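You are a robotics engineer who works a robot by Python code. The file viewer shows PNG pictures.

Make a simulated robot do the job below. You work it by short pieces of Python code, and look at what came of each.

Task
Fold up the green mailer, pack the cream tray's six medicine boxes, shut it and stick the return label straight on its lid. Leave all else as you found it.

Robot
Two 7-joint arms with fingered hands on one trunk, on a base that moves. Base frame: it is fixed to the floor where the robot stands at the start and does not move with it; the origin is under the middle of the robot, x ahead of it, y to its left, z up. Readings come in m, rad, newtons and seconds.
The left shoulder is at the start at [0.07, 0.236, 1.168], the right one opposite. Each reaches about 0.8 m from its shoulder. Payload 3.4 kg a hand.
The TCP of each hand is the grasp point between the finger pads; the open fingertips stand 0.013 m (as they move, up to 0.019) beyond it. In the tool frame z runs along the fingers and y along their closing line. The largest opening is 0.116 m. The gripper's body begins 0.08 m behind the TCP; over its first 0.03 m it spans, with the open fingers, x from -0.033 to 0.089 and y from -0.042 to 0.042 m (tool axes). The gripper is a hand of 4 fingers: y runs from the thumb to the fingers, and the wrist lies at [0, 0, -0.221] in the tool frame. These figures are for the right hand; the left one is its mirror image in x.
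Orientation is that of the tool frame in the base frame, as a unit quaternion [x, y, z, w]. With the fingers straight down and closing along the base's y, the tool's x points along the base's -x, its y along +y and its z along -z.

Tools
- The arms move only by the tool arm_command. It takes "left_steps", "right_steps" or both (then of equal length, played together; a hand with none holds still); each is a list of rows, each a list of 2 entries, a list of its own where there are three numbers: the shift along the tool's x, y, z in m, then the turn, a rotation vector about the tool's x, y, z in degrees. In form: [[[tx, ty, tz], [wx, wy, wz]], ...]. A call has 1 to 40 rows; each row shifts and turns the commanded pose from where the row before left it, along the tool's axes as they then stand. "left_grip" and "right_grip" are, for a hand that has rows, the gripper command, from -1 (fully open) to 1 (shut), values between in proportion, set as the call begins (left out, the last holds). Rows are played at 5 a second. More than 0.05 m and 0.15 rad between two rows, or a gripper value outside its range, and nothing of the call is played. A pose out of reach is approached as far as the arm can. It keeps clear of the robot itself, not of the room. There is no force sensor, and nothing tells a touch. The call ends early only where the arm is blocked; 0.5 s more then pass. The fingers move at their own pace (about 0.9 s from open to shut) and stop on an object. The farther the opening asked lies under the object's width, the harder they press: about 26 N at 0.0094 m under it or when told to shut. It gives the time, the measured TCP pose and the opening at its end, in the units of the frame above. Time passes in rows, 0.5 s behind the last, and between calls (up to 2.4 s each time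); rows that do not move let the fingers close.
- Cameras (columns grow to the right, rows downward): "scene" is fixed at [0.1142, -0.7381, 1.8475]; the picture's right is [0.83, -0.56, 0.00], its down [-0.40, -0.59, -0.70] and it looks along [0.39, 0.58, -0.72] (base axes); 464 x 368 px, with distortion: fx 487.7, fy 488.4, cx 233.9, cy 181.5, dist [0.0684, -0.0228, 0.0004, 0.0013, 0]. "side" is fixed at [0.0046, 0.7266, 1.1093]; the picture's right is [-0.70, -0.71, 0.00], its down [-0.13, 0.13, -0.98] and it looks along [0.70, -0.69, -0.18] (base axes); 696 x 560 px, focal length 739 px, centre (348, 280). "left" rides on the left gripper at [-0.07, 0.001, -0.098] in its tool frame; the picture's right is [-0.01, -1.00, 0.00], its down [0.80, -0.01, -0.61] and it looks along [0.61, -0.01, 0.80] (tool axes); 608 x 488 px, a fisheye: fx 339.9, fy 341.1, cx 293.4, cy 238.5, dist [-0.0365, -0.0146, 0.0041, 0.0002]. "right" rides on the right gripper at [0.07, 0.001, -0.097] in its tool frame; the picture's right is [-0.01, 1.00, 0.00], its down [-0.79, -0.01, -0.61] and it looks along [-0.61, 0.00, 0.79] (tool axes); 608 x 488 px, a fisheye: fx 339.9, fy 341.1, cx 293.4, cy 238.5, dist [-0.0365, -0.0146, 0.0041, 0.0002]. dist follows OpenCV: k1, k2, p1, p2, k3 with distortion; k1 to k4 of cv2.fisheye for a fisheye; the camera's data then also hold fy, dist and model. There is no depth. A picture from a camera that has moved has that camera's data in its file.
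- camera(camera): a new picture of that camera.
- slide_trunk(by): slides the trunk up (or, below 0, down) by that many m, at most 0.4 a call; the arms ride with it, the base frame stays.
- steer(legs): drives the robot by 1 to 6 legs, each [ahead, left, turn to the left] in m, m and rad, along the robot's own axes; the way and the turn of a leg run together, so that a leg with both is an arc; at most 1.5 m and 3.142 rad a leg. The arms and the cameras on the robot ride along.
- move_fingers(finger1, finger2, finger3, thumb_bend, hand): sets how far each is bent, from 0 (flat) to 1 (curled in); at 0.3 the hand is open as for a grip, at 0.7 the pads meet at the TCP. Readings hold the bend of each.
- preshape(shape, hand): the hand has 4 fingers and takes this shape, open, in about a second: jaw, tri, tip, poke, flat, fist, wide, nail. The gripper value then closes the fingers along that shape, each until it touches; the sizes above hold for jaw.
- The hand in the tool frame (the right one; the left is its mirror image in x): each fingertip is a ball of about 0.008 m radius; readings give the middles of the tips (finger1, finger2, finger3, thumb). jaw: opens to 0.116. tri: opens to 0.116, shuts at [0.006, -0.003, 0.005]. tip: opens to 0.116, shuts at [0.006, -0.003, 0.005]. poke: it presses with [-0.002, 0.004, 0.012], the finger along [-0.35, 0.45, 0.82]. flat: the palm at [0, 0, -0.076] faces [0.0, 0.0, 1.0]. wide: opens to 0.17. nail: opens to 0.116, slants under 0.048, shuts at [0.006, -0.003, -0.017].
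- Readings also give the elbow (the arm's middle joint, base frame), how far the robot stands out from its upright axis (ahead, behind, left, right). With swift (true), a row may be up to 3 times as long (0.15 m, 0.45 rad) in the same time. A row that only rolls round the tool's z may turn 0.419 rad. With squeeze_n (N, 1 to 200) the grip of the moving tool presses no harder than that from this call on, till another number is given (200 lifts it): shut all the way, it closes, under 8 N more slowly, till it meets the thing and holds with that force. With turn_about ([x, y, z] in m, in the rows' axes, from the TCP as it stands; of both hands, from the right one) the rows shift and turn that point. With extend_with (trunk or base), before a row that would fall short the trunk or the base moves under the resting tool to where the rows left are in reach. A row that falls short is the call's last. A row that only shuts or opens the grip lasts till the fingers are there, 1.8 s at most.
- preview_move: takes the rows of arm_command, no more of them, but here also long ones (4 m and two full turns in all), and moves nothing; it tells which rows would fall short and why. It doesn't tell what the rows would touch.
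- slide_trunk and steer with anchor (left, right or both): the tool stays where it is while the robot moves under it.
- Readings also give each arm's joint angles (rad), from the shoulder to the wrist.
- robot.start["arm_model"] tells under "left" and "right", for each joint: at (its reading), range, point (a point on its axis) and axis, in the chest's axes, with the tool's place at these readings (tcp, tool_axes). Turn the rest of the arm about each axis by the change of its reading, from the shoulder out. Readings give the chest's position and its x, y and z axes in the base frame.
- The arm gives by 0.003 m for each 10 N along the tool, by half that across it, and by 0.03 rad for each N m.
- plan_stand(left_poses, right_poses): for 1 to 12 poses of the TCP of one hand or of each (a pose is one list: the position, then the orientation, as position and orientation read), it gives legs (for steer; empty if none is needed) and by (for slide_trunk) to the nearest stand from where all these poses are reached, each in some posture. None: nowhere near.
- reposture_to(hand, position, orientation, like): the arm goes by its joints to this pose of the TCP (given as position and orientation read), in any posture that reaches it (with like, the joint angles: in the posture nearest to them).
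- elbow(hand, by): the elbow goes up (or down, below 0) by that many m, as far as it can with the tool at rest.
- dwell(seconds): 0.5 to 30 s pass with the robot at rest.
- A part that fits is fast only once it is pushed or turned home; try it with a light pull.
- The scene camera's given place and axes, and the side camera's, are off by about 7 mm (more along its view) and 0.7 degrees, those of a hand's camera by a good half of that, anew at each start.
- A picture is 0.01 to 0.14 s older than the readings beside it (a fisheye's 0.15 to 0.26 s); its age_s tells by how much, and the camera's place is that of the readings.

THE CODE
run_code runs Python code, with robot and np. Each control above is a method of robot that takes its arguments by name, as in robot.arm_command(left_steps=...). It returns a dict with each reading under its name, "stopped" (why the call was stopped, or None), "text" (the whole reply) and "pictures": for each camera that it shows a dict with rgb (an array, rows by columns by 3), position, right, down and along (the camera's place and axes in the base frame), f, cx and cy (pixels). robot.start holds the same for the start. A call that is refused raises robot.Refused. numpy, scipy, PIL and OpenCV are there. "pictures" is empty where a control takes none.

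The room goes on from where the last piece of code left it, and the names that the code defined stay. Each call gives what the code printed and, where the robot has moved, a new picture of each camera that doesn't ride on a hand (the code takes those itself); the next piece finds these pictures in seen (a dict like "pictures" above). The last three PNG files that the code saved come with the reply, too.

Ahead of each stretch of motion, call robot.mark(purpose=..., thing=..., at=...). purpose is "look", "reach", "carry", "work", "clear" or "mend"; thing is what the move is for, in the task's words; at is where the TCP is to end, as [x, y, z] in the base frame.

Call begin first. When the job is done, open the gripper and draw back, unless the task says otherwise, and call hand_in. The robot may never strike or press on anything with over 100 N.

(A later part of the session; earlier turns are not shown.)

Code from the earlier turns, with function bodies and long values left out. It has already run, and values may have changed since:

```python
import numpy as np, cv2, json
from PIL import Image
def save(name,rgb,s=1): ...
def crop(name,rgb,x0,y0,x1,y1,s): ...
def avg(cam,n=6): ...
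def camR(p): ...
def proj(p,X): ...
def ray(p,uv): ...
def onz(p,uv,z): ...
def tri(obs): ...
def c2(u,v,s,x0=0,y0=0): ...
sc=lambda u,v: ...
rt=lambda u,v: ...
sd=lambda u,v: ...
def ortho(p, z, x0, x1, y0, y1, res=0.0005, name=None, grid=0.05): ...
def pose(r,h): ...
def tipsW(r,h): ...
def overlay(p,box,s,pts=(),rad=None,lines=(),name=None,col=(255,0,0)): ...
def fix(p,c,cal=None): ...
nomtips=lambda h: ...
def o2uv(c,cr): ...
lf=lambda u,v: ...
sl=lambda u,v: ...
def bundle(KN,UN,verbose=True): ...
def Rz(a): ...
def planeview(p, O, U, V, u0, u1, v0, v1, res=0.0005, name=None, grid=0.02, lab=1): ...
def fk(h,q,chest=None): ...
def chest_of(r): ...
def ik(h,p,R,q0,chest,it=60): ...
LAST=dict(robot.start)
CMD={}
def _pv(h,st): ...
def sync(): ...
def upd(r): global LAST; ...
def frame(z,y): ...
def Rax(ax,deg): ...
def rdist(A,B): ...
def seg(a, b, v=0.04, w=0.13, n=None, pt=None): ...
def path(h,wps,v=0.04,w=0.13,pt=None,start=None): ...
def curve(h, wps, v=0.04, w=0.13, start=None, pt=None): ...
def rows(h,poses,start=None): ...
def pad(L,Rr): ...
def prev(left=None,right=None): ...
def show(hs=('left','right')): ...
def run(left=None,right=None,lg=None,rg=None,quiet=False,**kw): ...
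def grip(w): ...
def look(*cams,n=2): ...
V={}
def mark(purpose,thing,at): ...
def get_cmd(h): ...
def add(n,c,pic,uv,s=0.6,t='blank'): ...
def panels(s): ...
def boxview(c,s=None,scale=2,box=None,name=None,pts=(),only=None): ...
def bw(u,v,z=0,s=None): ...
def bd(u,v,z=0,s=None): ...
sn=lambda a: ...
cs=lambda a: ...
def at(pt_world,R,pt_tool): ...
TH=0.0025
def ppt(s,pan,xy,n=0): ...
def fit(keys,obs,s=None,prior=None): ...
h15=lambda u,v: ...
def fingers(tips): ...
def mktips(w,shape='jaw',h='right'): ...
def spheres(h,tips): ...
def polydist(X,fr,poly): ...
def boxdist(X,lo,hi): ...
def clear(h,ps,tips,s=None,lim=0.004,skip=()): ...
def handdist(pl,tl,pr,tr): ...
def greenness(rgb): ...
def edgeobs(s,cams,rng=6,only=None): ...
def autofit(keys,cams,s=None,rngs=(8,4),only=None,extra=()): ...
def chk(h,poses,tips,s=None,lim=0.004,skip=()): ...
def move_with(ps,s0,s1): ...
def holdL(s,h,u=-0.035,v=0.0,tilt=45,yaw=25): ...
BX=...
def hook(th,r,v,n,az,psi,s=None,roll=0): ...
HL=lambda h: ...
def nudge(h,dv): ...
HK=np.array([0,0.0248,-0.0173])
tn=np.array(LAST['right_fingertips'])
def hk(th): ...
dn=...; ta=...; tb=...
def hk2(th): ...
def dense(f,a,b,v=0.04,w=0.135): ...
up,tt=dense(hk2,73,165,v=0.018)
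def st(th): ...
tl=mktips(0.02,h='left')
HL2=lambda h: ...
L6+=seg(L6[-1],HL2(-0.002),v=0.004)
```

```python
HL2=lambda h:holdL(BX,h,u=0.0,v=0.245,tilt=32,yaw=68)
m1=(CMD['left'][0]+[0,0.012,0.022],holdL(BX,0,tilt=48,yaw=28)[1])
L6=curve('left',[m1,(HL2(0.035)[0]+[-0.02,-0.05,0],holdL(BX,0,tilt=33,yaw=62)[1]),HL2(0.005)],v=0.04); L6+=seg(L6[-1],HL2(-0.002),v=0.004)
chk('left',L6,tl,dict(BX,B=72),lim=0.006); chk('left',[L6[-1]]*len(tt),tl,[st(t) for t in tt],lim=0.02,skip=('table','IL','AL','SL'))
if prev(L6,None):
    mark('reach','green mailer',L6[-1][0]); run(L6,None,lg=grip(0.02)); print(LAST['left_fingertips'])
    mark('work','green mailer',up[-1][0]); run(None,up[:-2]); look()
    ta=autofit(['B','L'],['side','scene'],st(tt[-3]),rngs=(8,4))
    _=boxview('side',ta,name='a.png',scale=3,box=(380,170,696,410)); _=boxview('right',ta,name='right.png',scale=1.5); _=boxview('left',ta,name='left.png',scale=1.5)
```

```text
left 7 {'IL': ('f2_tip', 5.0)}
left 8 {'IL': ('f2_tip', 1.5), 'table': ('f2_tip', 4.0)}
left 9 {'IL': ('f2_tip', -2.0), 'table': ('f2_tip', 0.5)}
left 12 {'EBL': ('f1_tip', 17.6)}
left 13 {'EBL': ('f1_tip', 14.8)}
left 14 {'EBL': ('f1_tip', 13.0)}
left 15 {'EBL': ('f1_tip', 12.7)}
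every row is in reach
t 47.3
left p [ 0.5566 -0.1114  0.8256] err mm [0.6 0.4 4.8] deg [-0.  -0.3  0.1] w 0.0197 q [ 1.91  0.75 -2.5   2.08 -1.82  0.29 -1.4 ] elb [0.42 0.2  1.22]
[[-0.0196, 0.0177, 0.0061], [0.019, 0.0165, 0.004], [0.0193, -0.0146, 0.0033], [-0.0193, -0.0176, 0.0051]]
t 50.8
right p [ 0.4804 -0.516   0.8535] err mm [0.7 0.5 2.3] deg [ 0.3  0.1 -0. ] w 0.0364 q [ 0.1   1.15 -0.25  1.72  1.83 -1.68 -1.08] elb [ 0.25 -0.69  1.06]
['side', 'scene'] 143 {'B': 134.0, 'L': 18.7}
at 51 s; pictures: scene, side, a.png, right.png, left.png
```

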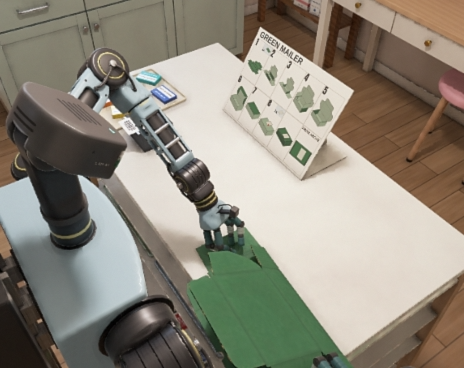

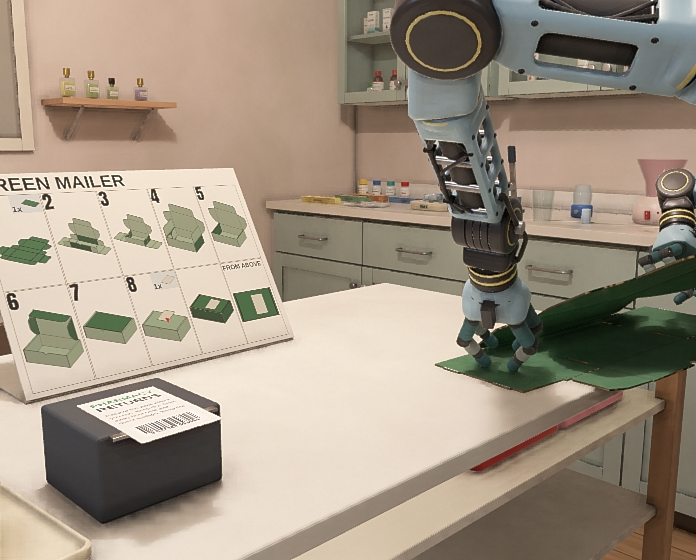

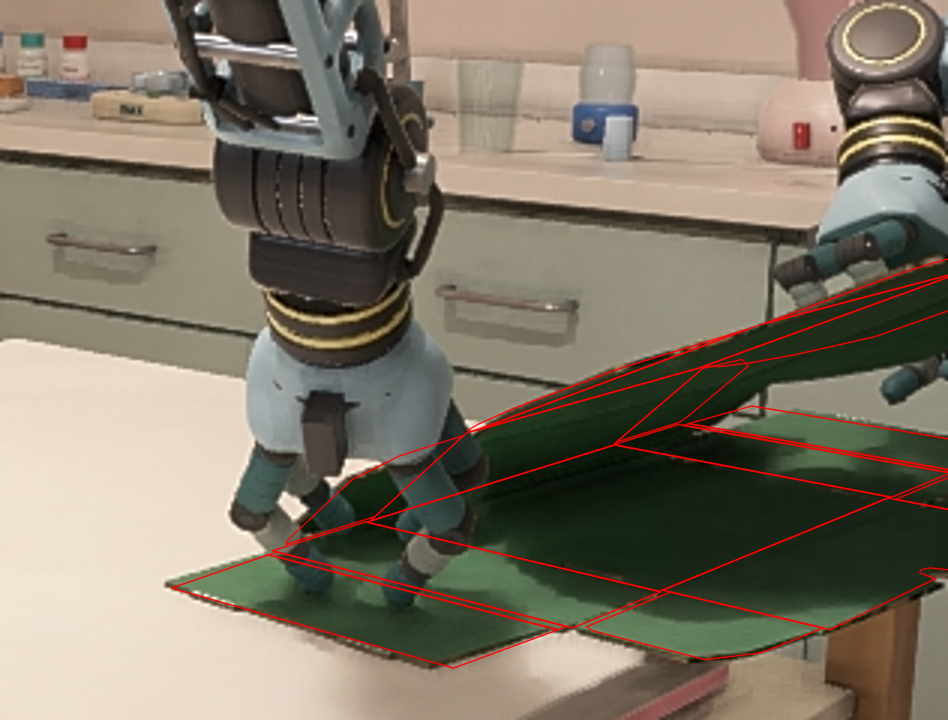

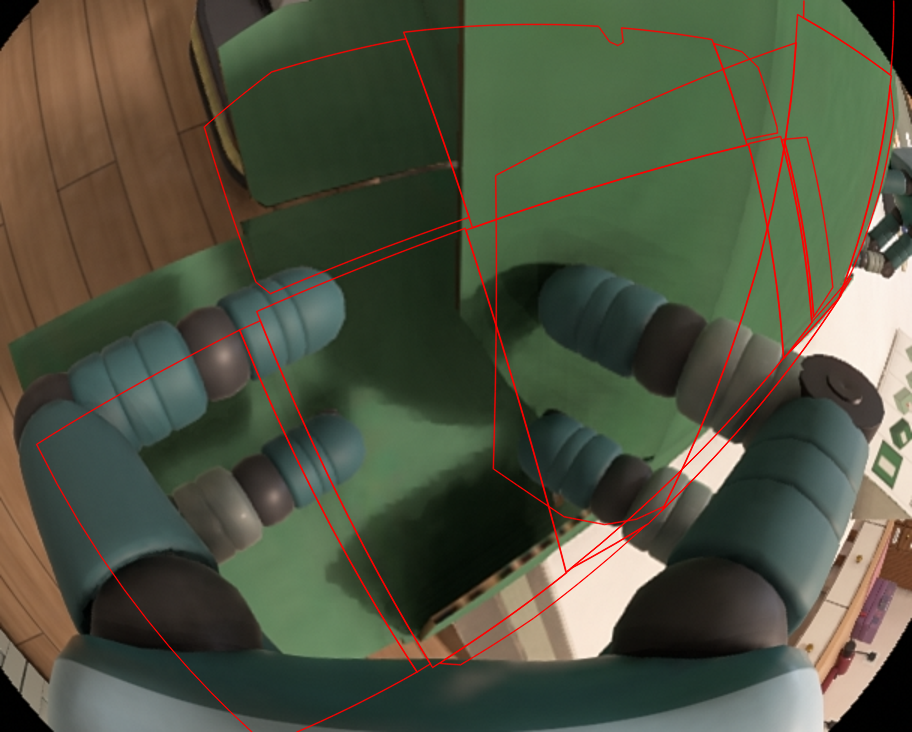

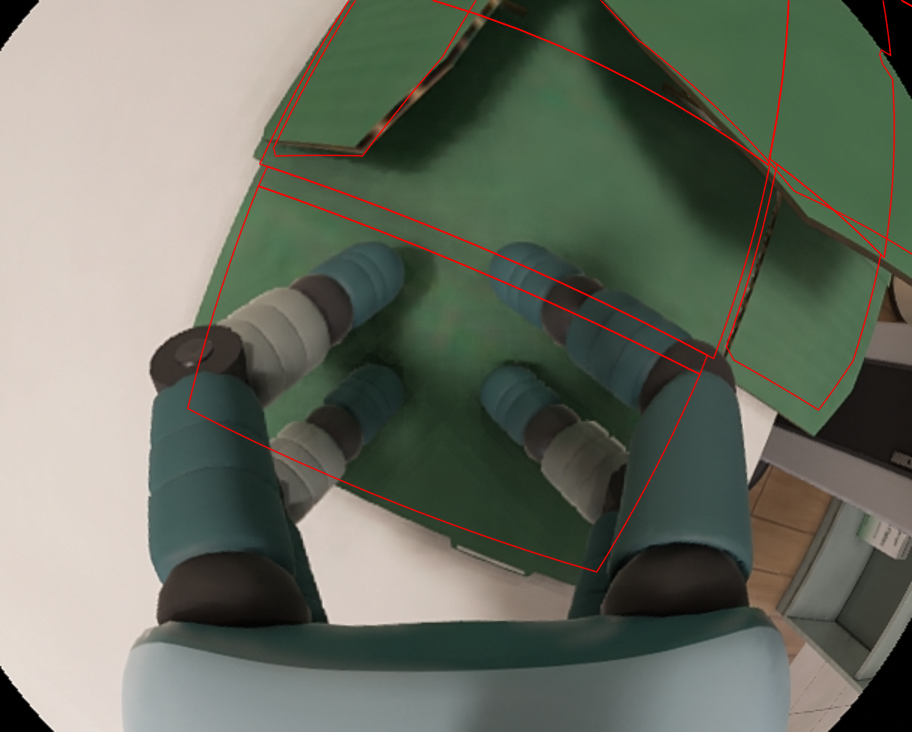

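```python
obs=[('right','IR',(77,-76,1.2),h15(10,345)),('right','SR',(78,-82,1.2),h15(241,222)),('right','base',(-83.3,-122.5,1.2),h15(458,164)),('right','DR',(70,70,-1.2),h15(460,312)),
('left','SL',(78,-82,1.2),h15(254,156)),('left','EFL',(78,61,1.2),h15(816,434)),('left','EBL',(78,-61,-1.2),h15(356,147)),('left','DL',(70,-70,-1.2),h15(807,213)),('left','EBL',(78,-9,-1.2),h15(275,140)),
('side','IL',(77,-76,1.2),c2(166,582,3,380,170)),('side','IL',(77,76,1.2),c2(440,660,3,380,170))]
ta=fit(['x','y','yaw','B','L','DR'],obs,ta)
tc=fit(['x','y','yaw','B','L','DR','pitch','roll','z'],obs,ta)
_=boxview('side',ta,name='a.png',scale=3,box=(380,170,696,410)); _=boxview('right',ta,name='right.png',scale=1.5); _=boxview('left',ta,name='left.png',scale=1.5)
```

```text
{'x': 0.5328, 'y': -0.3421, 'yaw': -4.4, 'B': 131.5, 'L': 21.6, 'DR': 26.6} res [ 1.2 -0.8  5.2  1.3  6.8 -0.4 -0.5  0.1  9.  -0.6 -1.5  0.3  2.1  0.1 -3.8 -5.1  3.8  4.7  1.6  0.1 -0.3  2.1]
{'x': 0.5334, 'y': -0.3419, 'yaw': -4.5, 'B': 132.1, 'L': 22.9, 'DR': 25.2, 'pitch': -0.5, 'roll': -0.0, 'z': 0.802} res [ 0.4 -0.1  6.7  1.2  9.5 -0.5 -0.1  0.   5.3 -2.8 -1.1  0.9  0.8 -1.7 -0.1 -0.2  0.4  2.4  1.1 -2.3 -1.   0.5]
at 51 s; pictures: a.png, right.png, left.png
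```

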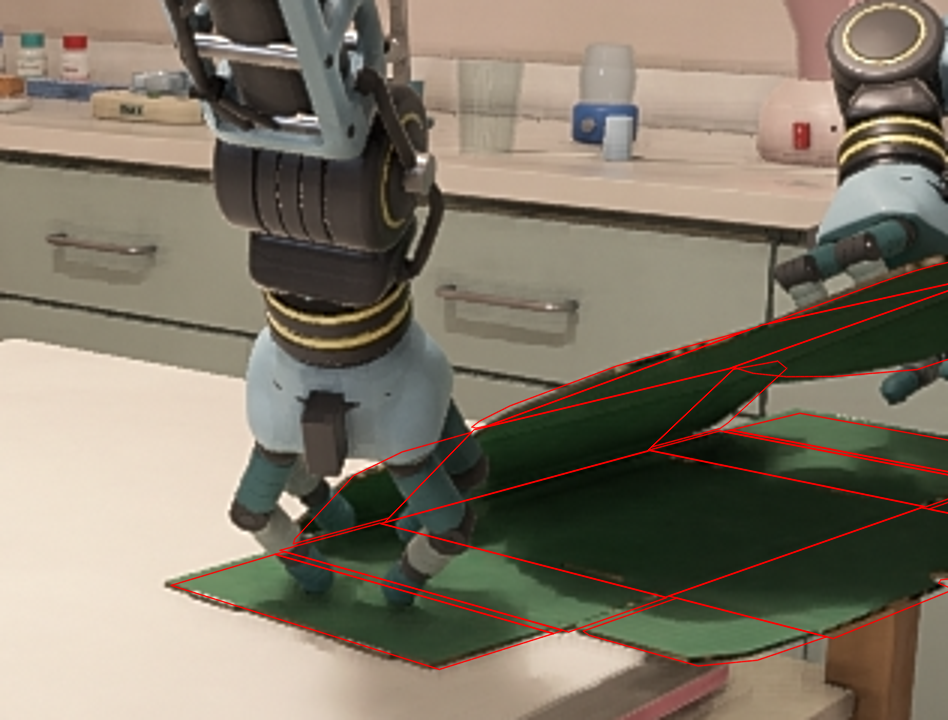

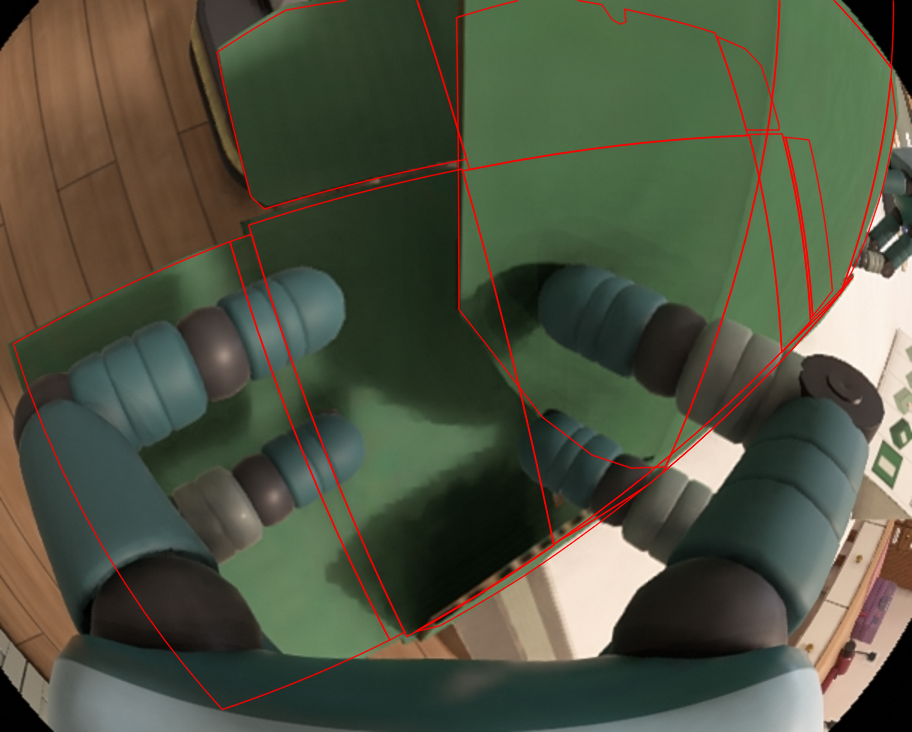

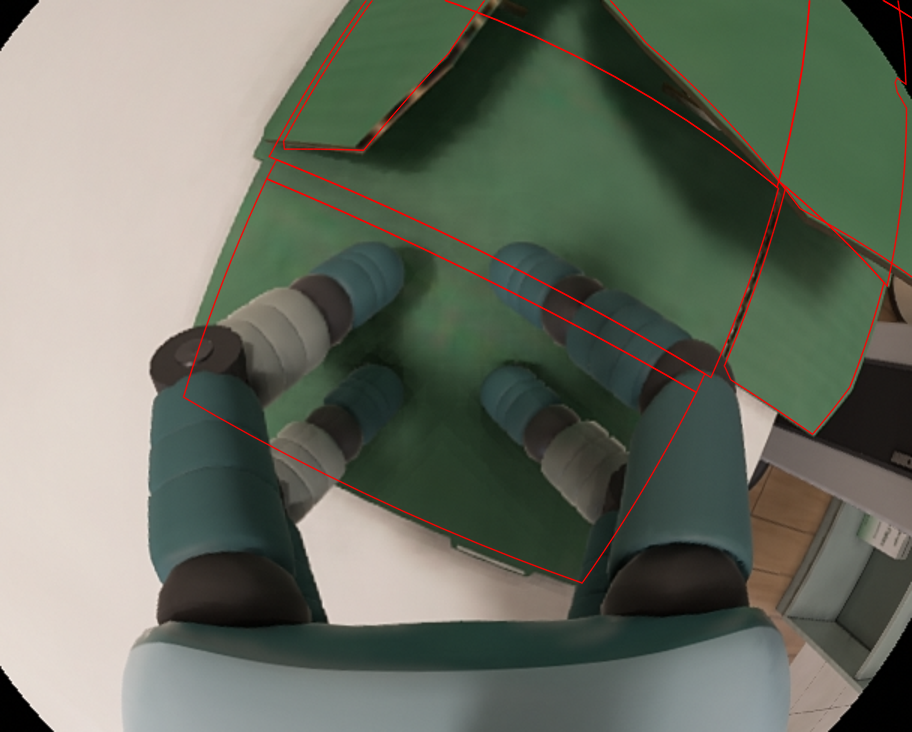

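```python
BX.update(x=0.533,y=-0.342,yaw=-4.4)
tp=CMD['right'][0]+CMD['right'][1]@HK
q=Rz(BX['yaw']).T@(tp-bw(0.0813,0,TH/2)); print(q,np.hypot(q[0],q[2]),np.degrees(np.arctan2(q[2],q[0])))
def hk3(th): return hook(th,np.interp(th,[100,150,165],[0.145,0.140,0.143]),np.interp(th,[90,150],[-0.155,-0.160]),-0.011,np.interp(th,[60,115,165],[92,100,94]),np.interp(th,[60,95,140,165],[-5,-12,-42,-64]))
dp=seg(CMD['right'],hk3(165),v=0.012)
chk('right',dp[-1:],tn,dict(BX,B=143,L=22,DR=26),lim=0.015)
dn,tt=dense(hk3,165,88,v=0.02); print(np.round(tt))
if prev(None,dp+dn):
    mark('work','green mailer',dp[-1][0]); run(None,dp); look()
    ta=autofit(['B','L'],['side','scene'],dict(ta,B=141,L=23),rngs=(8,4)); Pa=dict(V)
    _=boxview('side',ta,name='a.png',scale=3,box=(380,170,696,410)); _=boxview('left',ta,name='left.png',scale=1.5)
    mark('clear','green mailer',dn[-1][0]); run(None,dn); look()
    tb=autofit(['B','L'],['side','scene'],dict(BX,B=84,L=5),rngs=(15,8,3))
    _=boxview('right',tb,name='right.png',scale=1.5)
```

```text
[-0.1084 -0.1668  0.077 ] 0.13299859353761465 144.59824958120274
right 0 {'DR': ('f1_tip', -6.1), 'SR': ('f3_tip', 12.9), 'AR': ('f3_tip', 12.8), 'IR': ('f3_tip', 13.2)}
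[159. 153. 148. 142. 135. 129. 122. 115. 109. 102.  95.  88.]
every row is in reach
t 52.2
right p [ 0.4581 -0.5116  0.8224] err mm [ 0.1 -0.2  0.8] deg [ 0.2  0.  -0.1] w 0.0367 q [-0.29  1.35 -0.09  1.98  1.74 -1.31 -1.07] elb [ 0.22 -0.71  1.1 ]
['side', 'scene'] 113 {'B': 125.8, 'L': 44.4}
t 55.3
right p [ 0.5901 -0.4904  0.9437] err mm [-1.5 -0.8  0.3] deg [ 0.3 -0.1  0.1] w 0.0364 q [ 0.49  0.84 -0.37  1.06  2.35 -1.83 -0.09] elb [ 0.32 -0.64  1.01]
['side', 'scene'] 106 {'B': 54.3, 'L': 49.0}
at 55 s; pictures: scene, side, a.png, left.png, right.png
```

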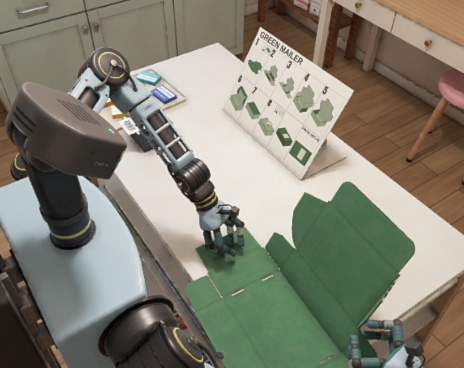

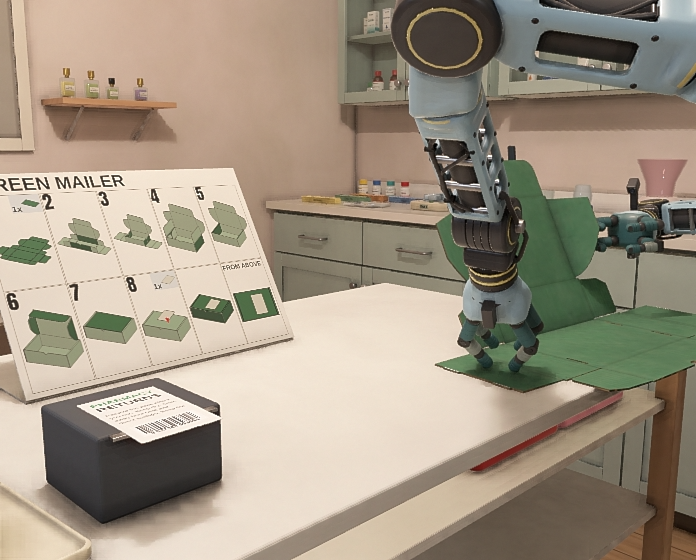

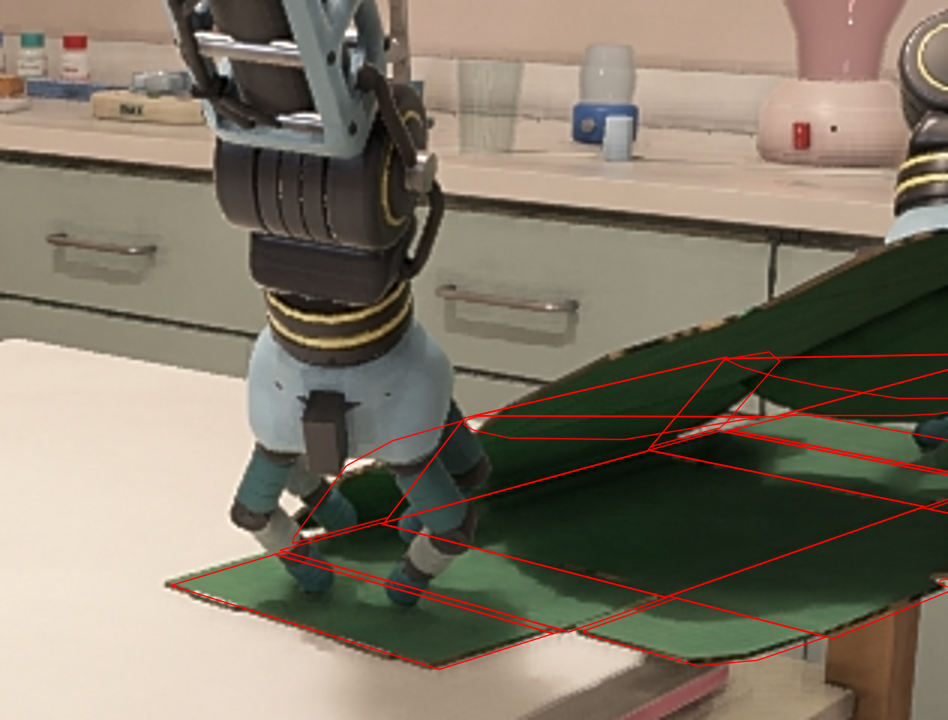

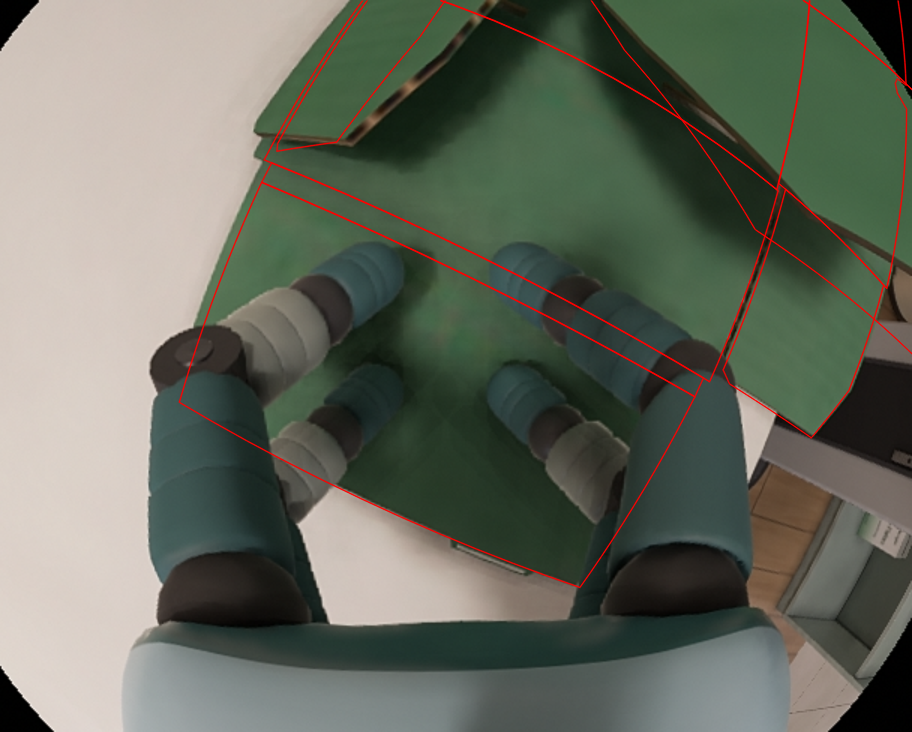

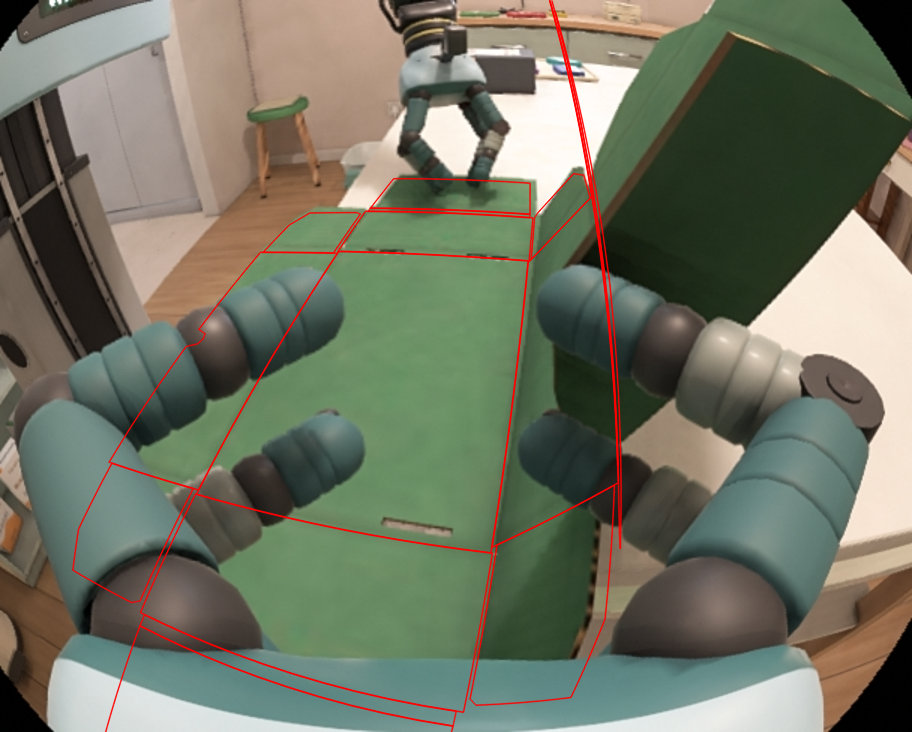

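```python
P4=dict(V)
t=dict(BX,B=58,L=2,DR=55)
_=boxview('scene',t,name='a.png',scale=4,box=(170,160,440,368)); _=boxview('side',t,name='b.png',scale=4,box=(420,130,696,410))
Image.fromarray(Pa['scene']['rgb'][150:368,150:400]).resize((1000,872),Image.BICUBIC).save('c.png')
```

```text
at 55 s; pictures: a.png, b.png, c.png
```

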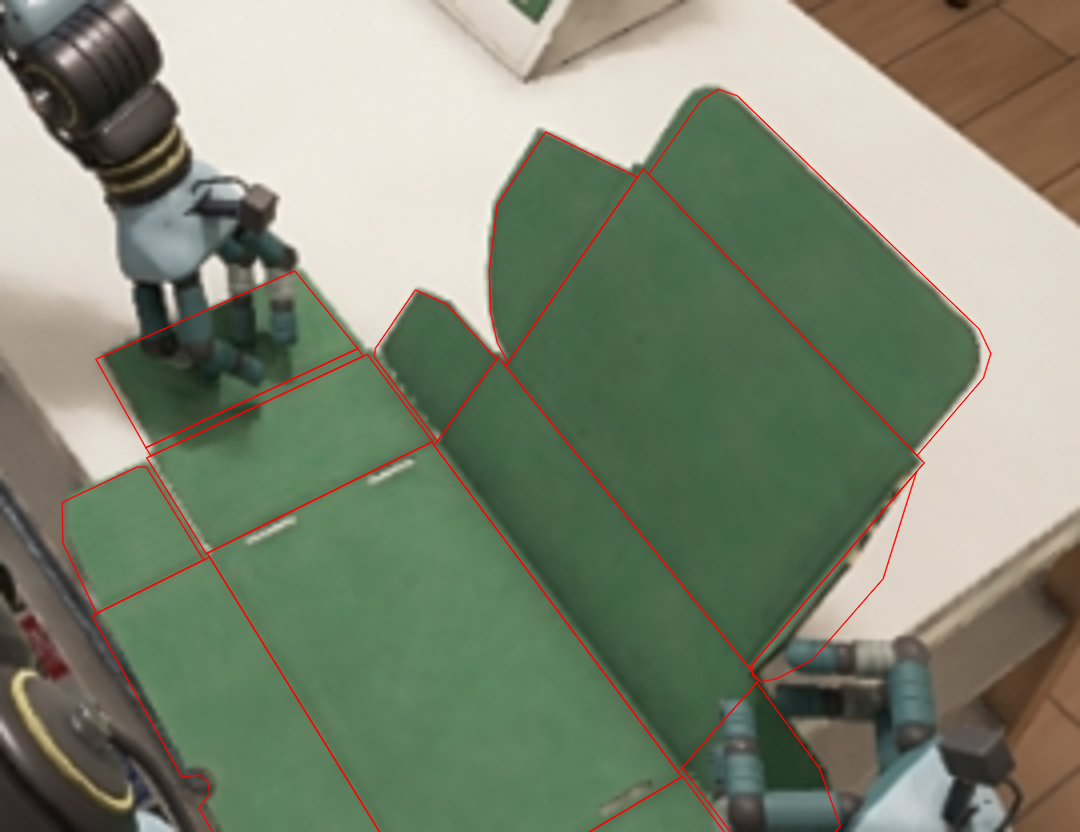

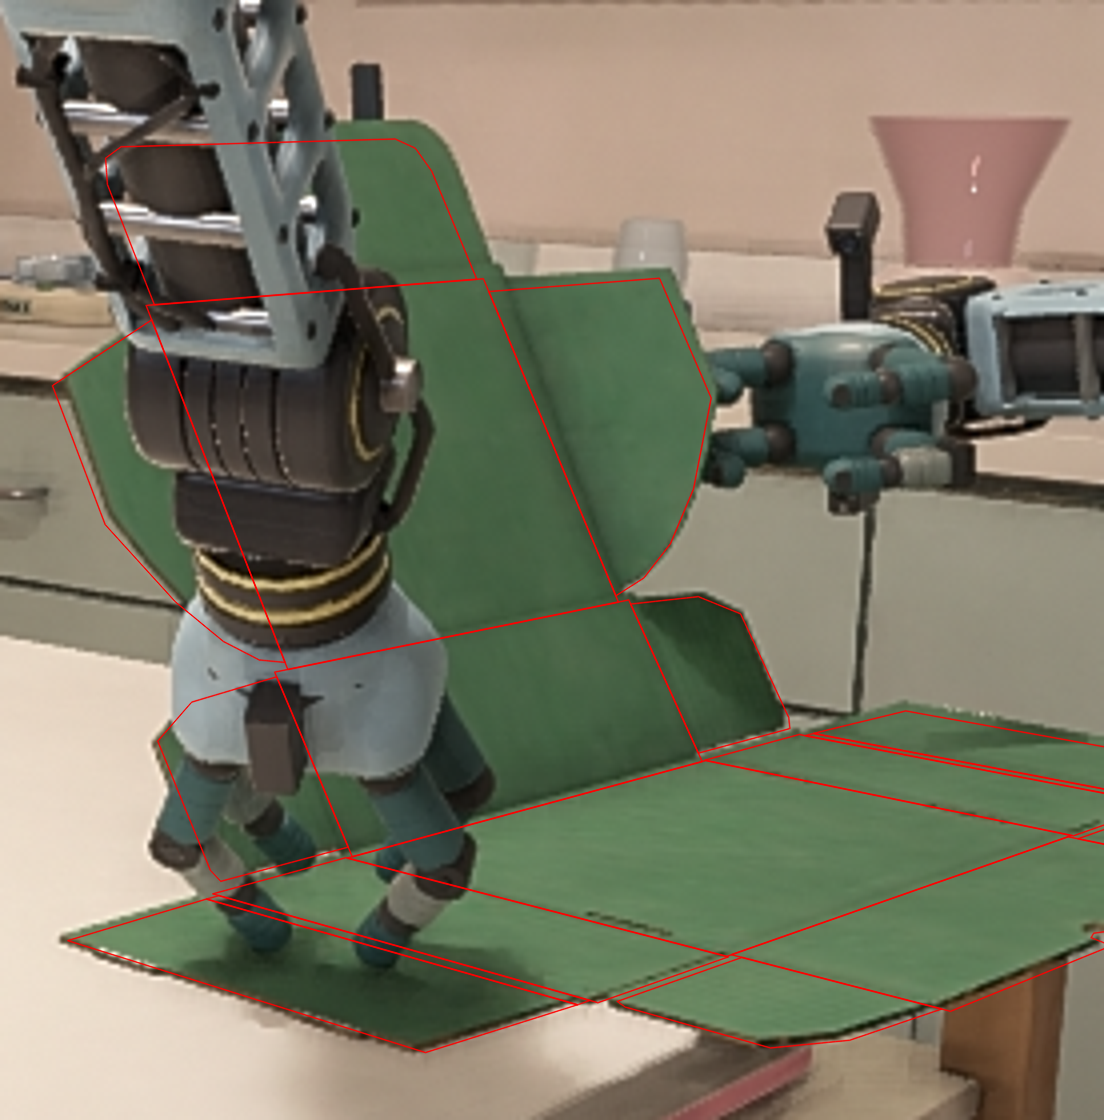

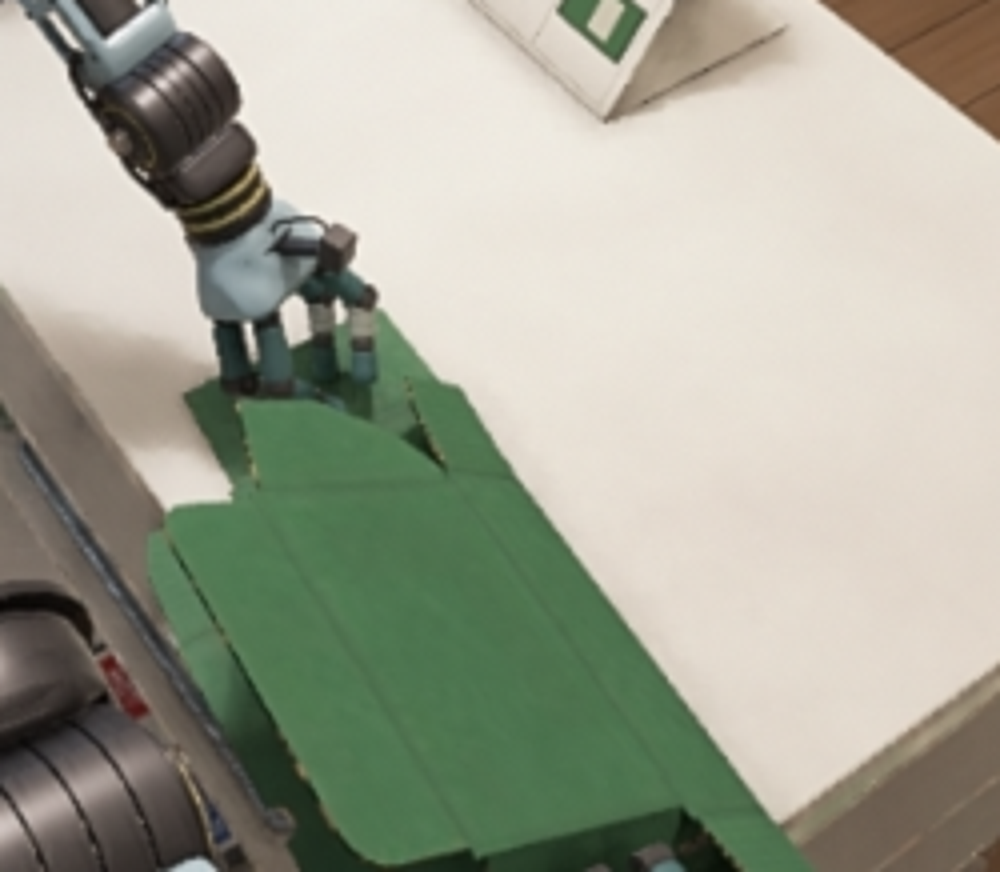

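```python
s4=lambda u,v:c2(u,v,4,170,160); d4=lambda u,v:c2(u,v,4,420,130)
obs=[('scene','DL',(70,-129),s4(541,129)),('scene','L',(159.5,114),s4(636,165)),('scene','L',(159.5,-114),s4(917,461)),('scene','EBL',(78,-61),s4(416,290)),
('side','DR',(70,129),d4(670,269)),('side','DL',(70,-129),d4(56,372)),('side','EBR',(52,73),d4(701,593)),('side','EBR',(78,61),d4(745,611)),('right','DR',(70,129),h15(729,35)),('right','DR',(0,153),h15(910,118)),('right','EBL',(78,-61),h15(576,169)),
('side','T',[(72,-92),(72,92)],d4(370,121)),('scene','T',[(72,-92),(72,92)],s4(850,212))]
tb=fit(['x','y','yaw','B','L','DR','T'],obs+edgeobs(t,['scene','side','left'],4,only=['IL','SL','F','EFL']),t)
sp=lambda u,v:c2(u,v,4,150,150)
obs=[(Pa['scene'],'DL',(70,-129),sp(238,401)),(Pa['scene'],'L',(159.5,-114),sp(476,855)),(Pa['scene'],'L',(0,114),sp(446,473)),(Pa['scene'],'L',(0,-114),sp(682,807)),(Pa['scene'],'T',(72,92),sp(167,518)),
(Pa['left'],'EBL',(78,-61),h15(346,143)),(Pa['left'],'DL',(70,-70),h15(800,210)),(Pa['left'],'EBL',(78,-9),h15(262,133))]
tc=fit(['B','L'],obs,dict(tb,B=135,L=15)); tc=fit(['B','L','pitch','z'],obs,dict(tb,B=135,L=15))
```

```text
{'x': 0.5367, 'y': -0.3415, 'yaw': -4.5, 'B': 62.4, 'L': 0.0, 'DR': 69.6, 'T': 0.5} res [-0.9 -0.2 -0.5  0.  -0.6  0.  -0.4 -0.8 -0.2 -1.   1.7  0.1 -0.1 -0.6 -0.9 -0.6 -0.3  0.6 -0.6 10.3 -4.3 -0.7  0.3  0.4  0.2  0.1  1.   0.   0.2 -0.1  0.1
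  0.  -0.7 -0.2  2.9  0.8  0.3  0.1  0.1  0.3  0.7  0.3 -0.   0.2 -0.1  3.2  3.2 -0.6 -0.2 -0.4 -0.1  1.1  1.1  1.   0.1  0.2  0.1  0.1  0.8  1.2  1.1 -0.1
  0.4  0.2  0.5  0.4  0.3  0.1 -1.3 -1.  -0.7 -0.4  1.4  1.5 -0.1]
{'B': 133.6, 'L': 16.3} res [-0.2  0.   0.4 -0.7  3.   0.4  1.7 -3.3 -0.6  4.9  1.4  8.7 -6.3 -1.9  3.9 11.6]
{'B': 133.8, 'L': 17.3, 'pitch': -0.0, 'z': 0.8025} res [-0.7  0.1 -0.3 -0.4  3.  -0.3  1.8 -3.9 -1.6  5.7  0.1  6.1  0.8 -1.   1.8  9.7]
at 55 s; pictures: none, as the robot has not moved
```

```python
BX=dict(tb)
r=upd(robot.dwell(seconds=10)); Vo=dict(V); look()
def diff(c,box=None,s=2):
    a=Vo[c]['rgb']; b=V[c]['rgb']; im=np.dstack([a.mean(2),b.mean(2),b.mean(2)]).astype(np.uint8)
    if box: im=im[box[1]:box[3],box[0]:box[2]]
    return np.array(Image.fromarray(im).resize((int(im.shape[1]*s),int(im.shape[0]*s)),Image.BICUBIC))
Image.fromarray(diff('right',s=1.5)).save('a.png'); Image.fromarray(diff('side',(420,130,696,410),3)).save('b.png'); show()
```

```text
left p [ 0.5578 -0.1105  0.8275] err mm [1.8 1.3 6.7] deg [ 0.4 -0.3 -0.1] w 0.0187 q [ 1.91  0.75 -2.51  2.08 -1.82  0.29 -1.42] elb [0.42 0.2  1.22]
right p [ 0.5914 -0.4894  0.9444] err mm [-0.2  0.2  1. ] deg [ 0.3 -0.1  0.1] w 0.0364 q [ 0.49  0.85 -0.37  1.07  2.35 -1.82 -0.08] elb [ 0.32 -0.64  1.02]
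at 65 s; pictures: scene, side, a.png, b.png
```

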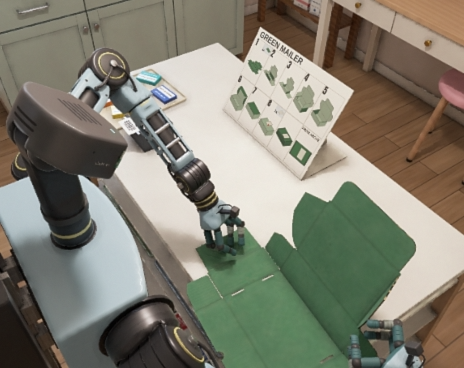

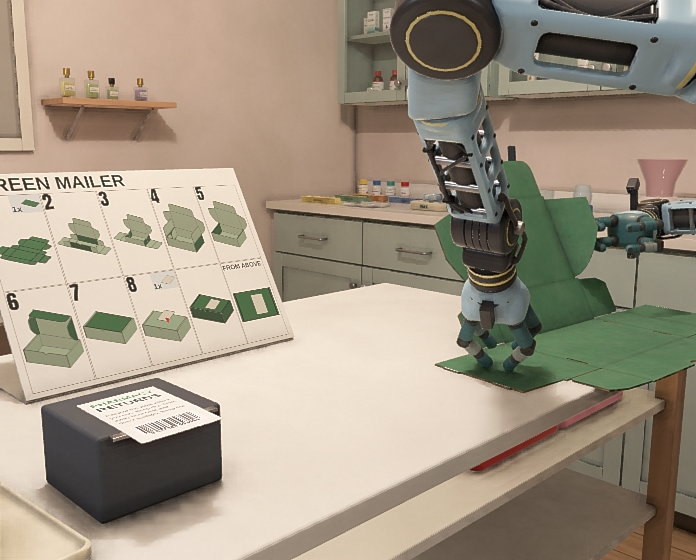

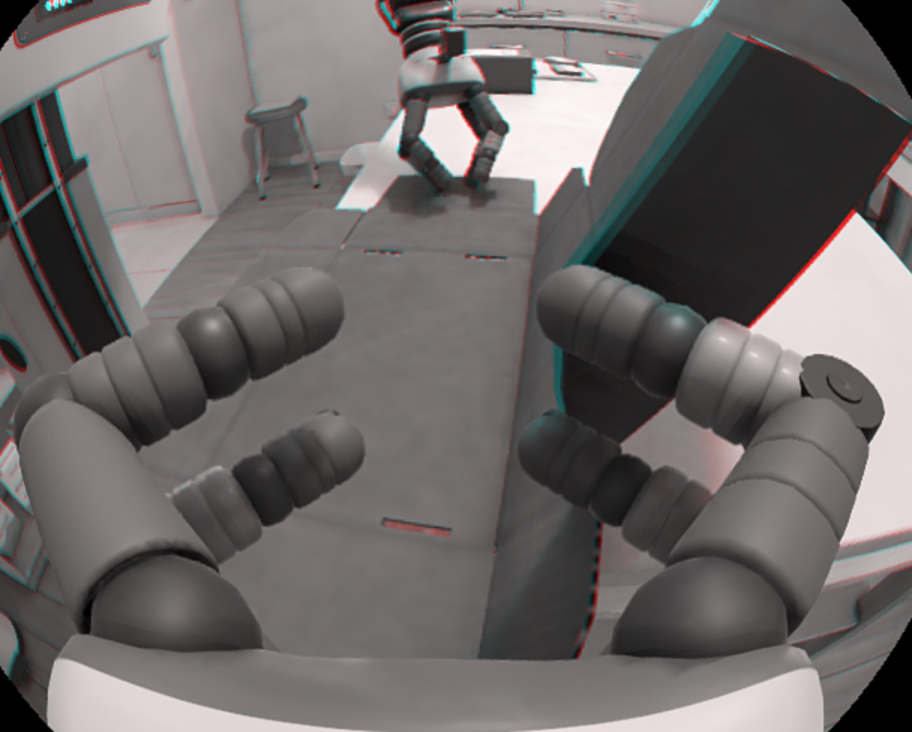

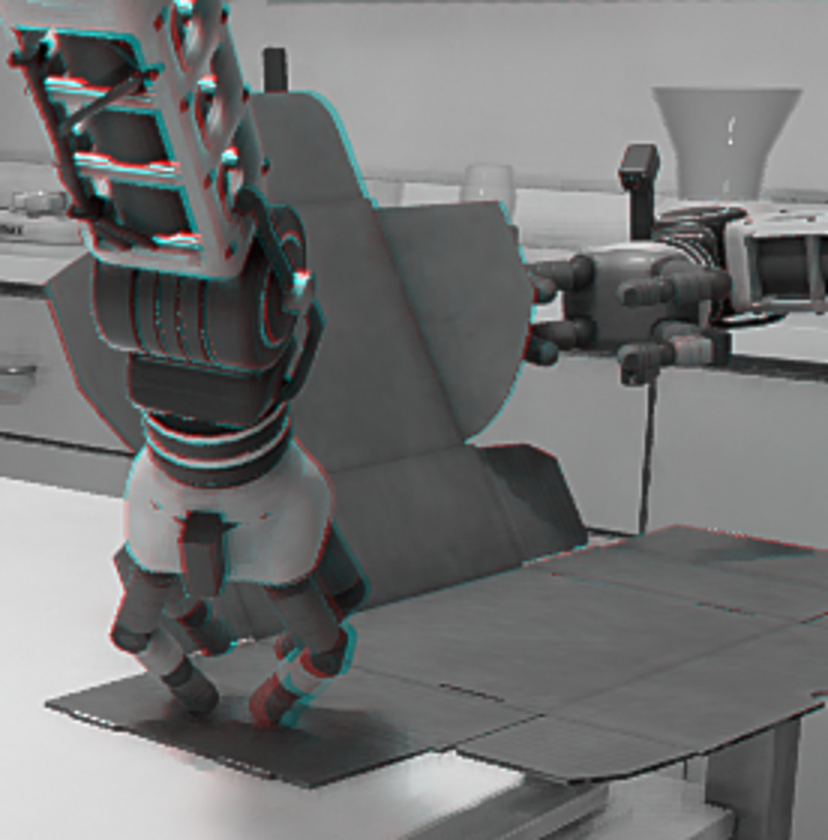

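```python
print(LAST['left_fingertips'],LAST['left_bend'])
t=dict(BX,B=133.6,L=16.3,DR=70)
Ln=[v for k,v in panels(t)[0].items() if k in('DR','L','B','EBR','SR','base')]
_=overlay(Pa['right'],(0,0,608,488),1.5,lines=Ln,name='a.png')
_=overlay(Pa['side'],(520,230,696,380),5,lines=Ln,name='b.png')
```

```text
[[-0.0196, 0.0177, 0.0061], [0.0192, 0.0154, 0.0045], [0.0185, -0.0136, 0.0046], [-0.0193, -0.0176, 0.0051]] [0.63, 0.65, 0.66, 0.63]
at 65 s; pictures: a.png, b.png
```

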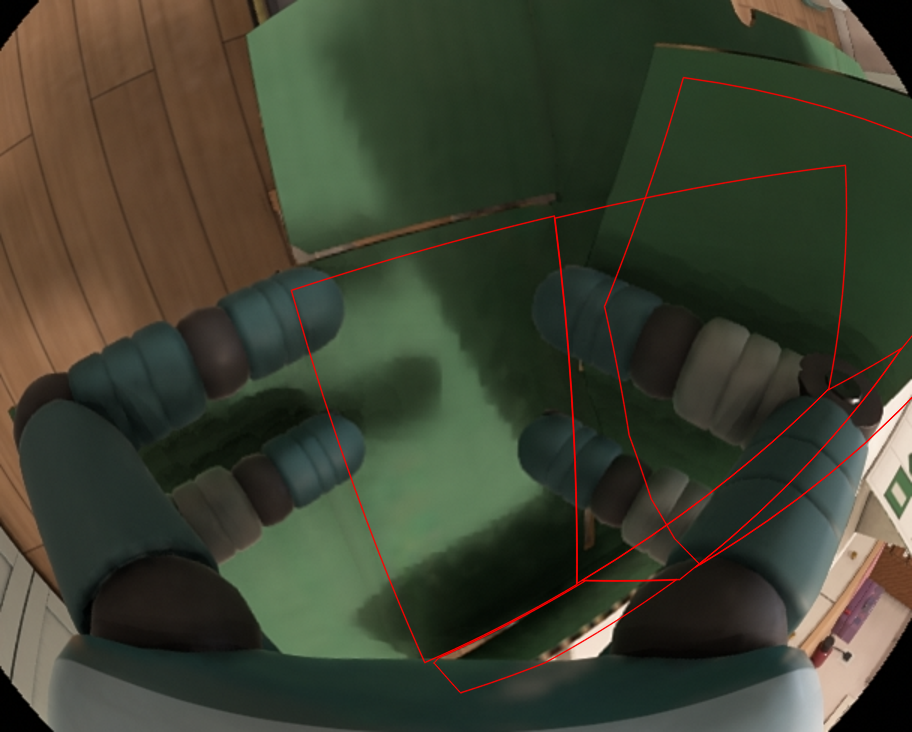

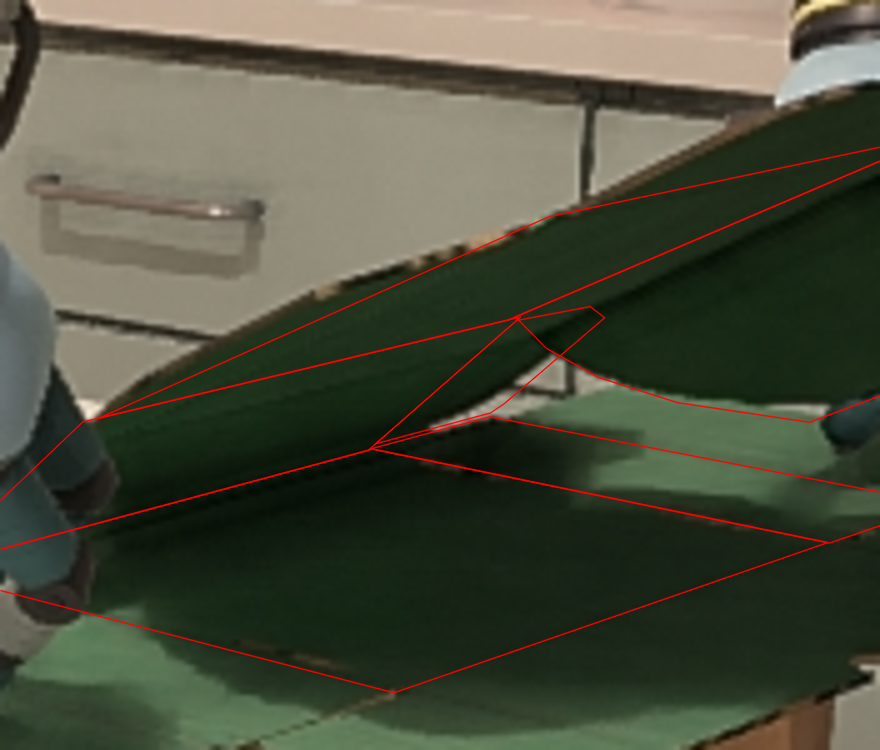

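```python
BX.update(B=61.5,L=0,DR=67,T=0); sync(); show()
to=mktips(0.085,h='left')
RH3=frame(bd(0,0,-1),bd(0,1,0))
def HL3(h): return at(bw(0.032,0.045,TH+0.008+h),RH3,[0,0,0.005])
p0,Rl=CMD['left']
L7=curve('left',[(p0+[0,0.0,0.03],Rl),(HL3(0.04)[0]+[-0.012,0.06,0],seg((p0,Rl),(p0,RH3),n=4)[2][1]),HL3(0.012)],v=0.035); L7+=seg(L7[-1],HL3(0.0005),v=0.006)
chk('left',L7,to,lim=0.008)
HT=np.array([0,-0.0248,-0.0173])
def fh(th,r=0.061,n=-0.0095,tilt=None,v=-0.065,az=12):
    tilt=np.interp(th,[0,90,135],[52,45,38]) if tilt is None else tilt
    dd=bd(cs(az),sn(az),0); R=frame(dd*sn(tilt)-[0,0,cs(tilt)],dd)
    return at(bw(-0.0813,v,TH/2)+r*bd(-cs(th),0,sn(th))+n*bd(sn(th),0,cs(th)),R,HT)
pre=fh(0,r=0.10,n=-0.018); ins=fh(0,r=0.060,n=-0.014)
p0,Rr=CMD['right']; Rm=seg((p0,Rr),pre,n=10)
R6=curve('right',[(p0+[-0.03,-0.035,0.005],Rm[1][1]),(np.array([0.42,-0.47,0.91]),Rm[6][1]),(pre[0]+[-0.008,0,0.04],pre[1]),pre],v=0.04)+seg(pre,ins,v=0.02)
chk('right',R6,tn,lim=0.008)
ths=[5,15,27,40,53,66,79,90,99,105]; up=[fh(a) for a in ths]
chk('right',up+[fh(135)],tn,[dict(BX,F=a) for a in ths+[135]],lim=0.006,skip=('F',)); print([clear('right',p,tn,dict(BX,F=a),0.05)['F'] for p,a in zip(up,ths)])
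print(handdist(L7[-1],to,fh(135),tn),clear('left',L7[-1],to,dict(BX,F=135),0.02))
print(len(L7),len(R6)); prev(L7,R6+up)
```

```text
left p [ 0.5578 -0.1105  0.8275] err mm [ 2.1 -0.2  6.2] deg [ 0.4 -0.3 -0.1] w 0.0187 q [ 1.91  0.75 -2.51  2.08 -1.82  0.29 -1.42] elb [0.42 0.2  1.22]
right p [ 0.5914 -0.4894  0.9444] err mm [-0.7 -0.1  0.5] deg [ 0.2 -0.1  0.2] w 0.0364 q [ 0.49  0.85 -0.37  1.07  2.35 -1.82 -0.08] elb [ 0.32 -0.64  1.02]
left 11 {'base': ('f1_tip', 6.2)}
left 12 {'base': ('f1_tip', 0.5), 'table': ('f1_tip', 3.0)}
right 15 {'F': ('f3_tip', 8.0)}
right 16 {'F': ('f3_tip', 6.4)}
right 17 {'F': ('f3_tip', 5.0)}
[('f3_tip', 0.1), ('f3_tip', -0.7), ('f3_tip', -1.6), ('f3_tip', -2.5), ('f3_tip', -3.2), ('f3_tip', -3.8), ('f3_tip', -4.2), ('f3_tip', -4.3), ('f3_tip', -4.3), ('f3_tip', -4.3)]
(23, 'f3_prox', 'f1_tip') {'base': ('f1_tip', 0.5), 'L': ('cam', 14.1), 'table': ('f1_tip', 3.0)}
13 18
right hand would fall short: row 9, 10, 11, 12, 13, 14 (row 9: joint 4 at its end (1 is at the shoulder); short by 0.011 m and 0.052 rad; the last pose is in reach with the trunk moved by 0.1 m; with extend_with the robot looks for a place from which the rows are in reach)
at 65 s; pictures: scene, side
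```

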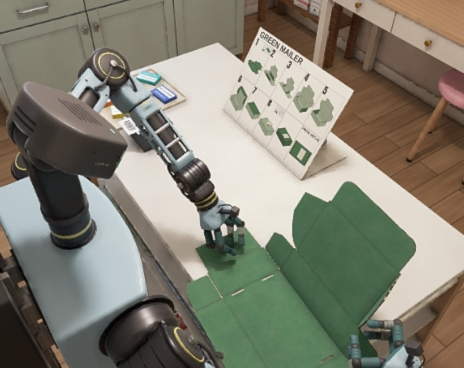

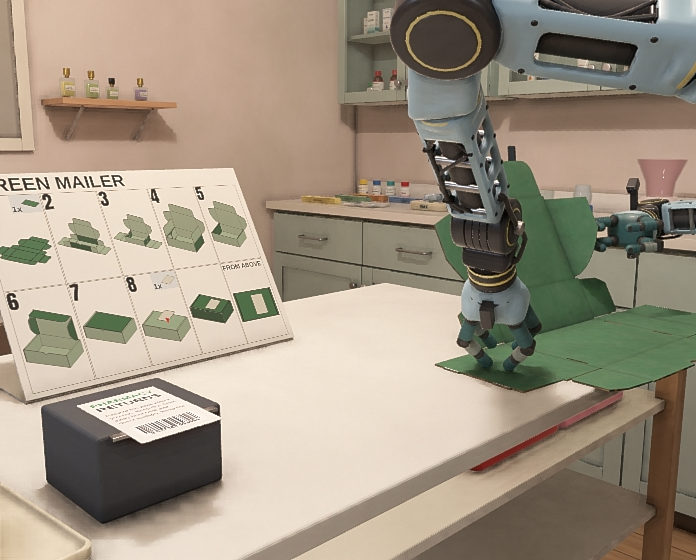

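```python
def fh(th,r=0.061,n=-0.0095,tilt=None,v=-0.07,az=22):
    tilt=np.interp(th,[0,90,135],[50,44,38]) if tilt is None else tilt
    dd=bd(cs(az),sn(az),0); R=frame(dd*sn(tilt)-[0,0,cs(tilt)],dd)
    return at(bw(-0.0813,v,TH/2)+r*bd(-cs(th),0,sn(th))+n*bd(sn(th),0,cs(th)),R,HT+[-0.019*np.clip(th/30,0,1)*0.9,0,0])
for az in (22,32):
  for way in ([0.47,-0.53,0.89],[0.44,-0.55,0.87]):
    pre=fh(0,r=0.10,n=-0.018,az=az); ins=fh(0,r=0.060,n=-0.014,az=az)
    p0,Rr=CMD['right']; Rm=seg((p0,Rr),pre,n=10)
    R6=curve('right',[(p0+[-0.03,-0.035,0.0],Rm[1][1]),(np.array(way),Rm[5][1]),(pre[0]+[-0.008,-0.02,0.028],Rm[8][1]),pre],v=0.04)+seg(pre,ins,v=0.02)
    chk('right',R6,tn,lim=0.005); up=[fh(a,az=az) for a in ths]
    print(az,way); prev(L7,R6+up)
print([clear('right',p,tn,dict(BX,F=a),0.05)['F'] for p,a in zip(up,ths)])
```

```text
22 [0.47, -0.53, 0.89]
right hand would fall short: row 11, 12, 13, 14 (row 11: joint 4 at its end (1 is at the shoulder); short by 0.03 m and 0.07 rad; the last pose is in reach with the trunk moved by 0.1 m; with extend_with the robot looks for a place from which the rows are in reach)
22 [0.44, -0.55, 0.87]
right hand would fall short: row 11, 12, 13, 14, 20, 21 (row 11: joint 4 at its end (1 is at the shoulder); short by 0.018 m and 0.035 rad; the last pose is in reach with the trunk moved by 0.1 m; with extend_with the robot looks for a place from which the rows are in reach)
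right 16 {'F': ('f3_prox', -0.5)}
32 [0.47, -0.53, 0.89]
right hand would fall short: row 11, 12, 13, 14, 20, 21 (row 11: joint 4 at its end (1 is at the shoulder); short by 0.01 m and 0.017 rad; the last pose is in reach with the trunk moved by 0.1 m; with extend_with the robot looks for a place from which the rows are in reach)
right 16 {'F': ('f3_prox', -0.5)}
32 [0.44, -0.55, 0.87]
right hand would fall short: row 12, 13, 19, 20, 21, 22 (row 12: joint 4 at its end (1 is at the shoulder); short by 0.036 m and 0.087 rad; the last pose is in reach with the trunk moved by 0.1 m; with extend_with the robot looks for a place from which the rows are in reach)
[('f3_tip', -0.2), ('f3_tip', -1.0), ('f3_tip', -0.6), ('f3_tip', -0.5), ('f3_tip', -0.8), ('f3_tip', -1.0), ('f3_tip', -1.2), ('f3_tip', -1.3), ('f3_tip', -1.3), ('f3_tip', -1.3)]
at 65 s; pictures: scene, side
```

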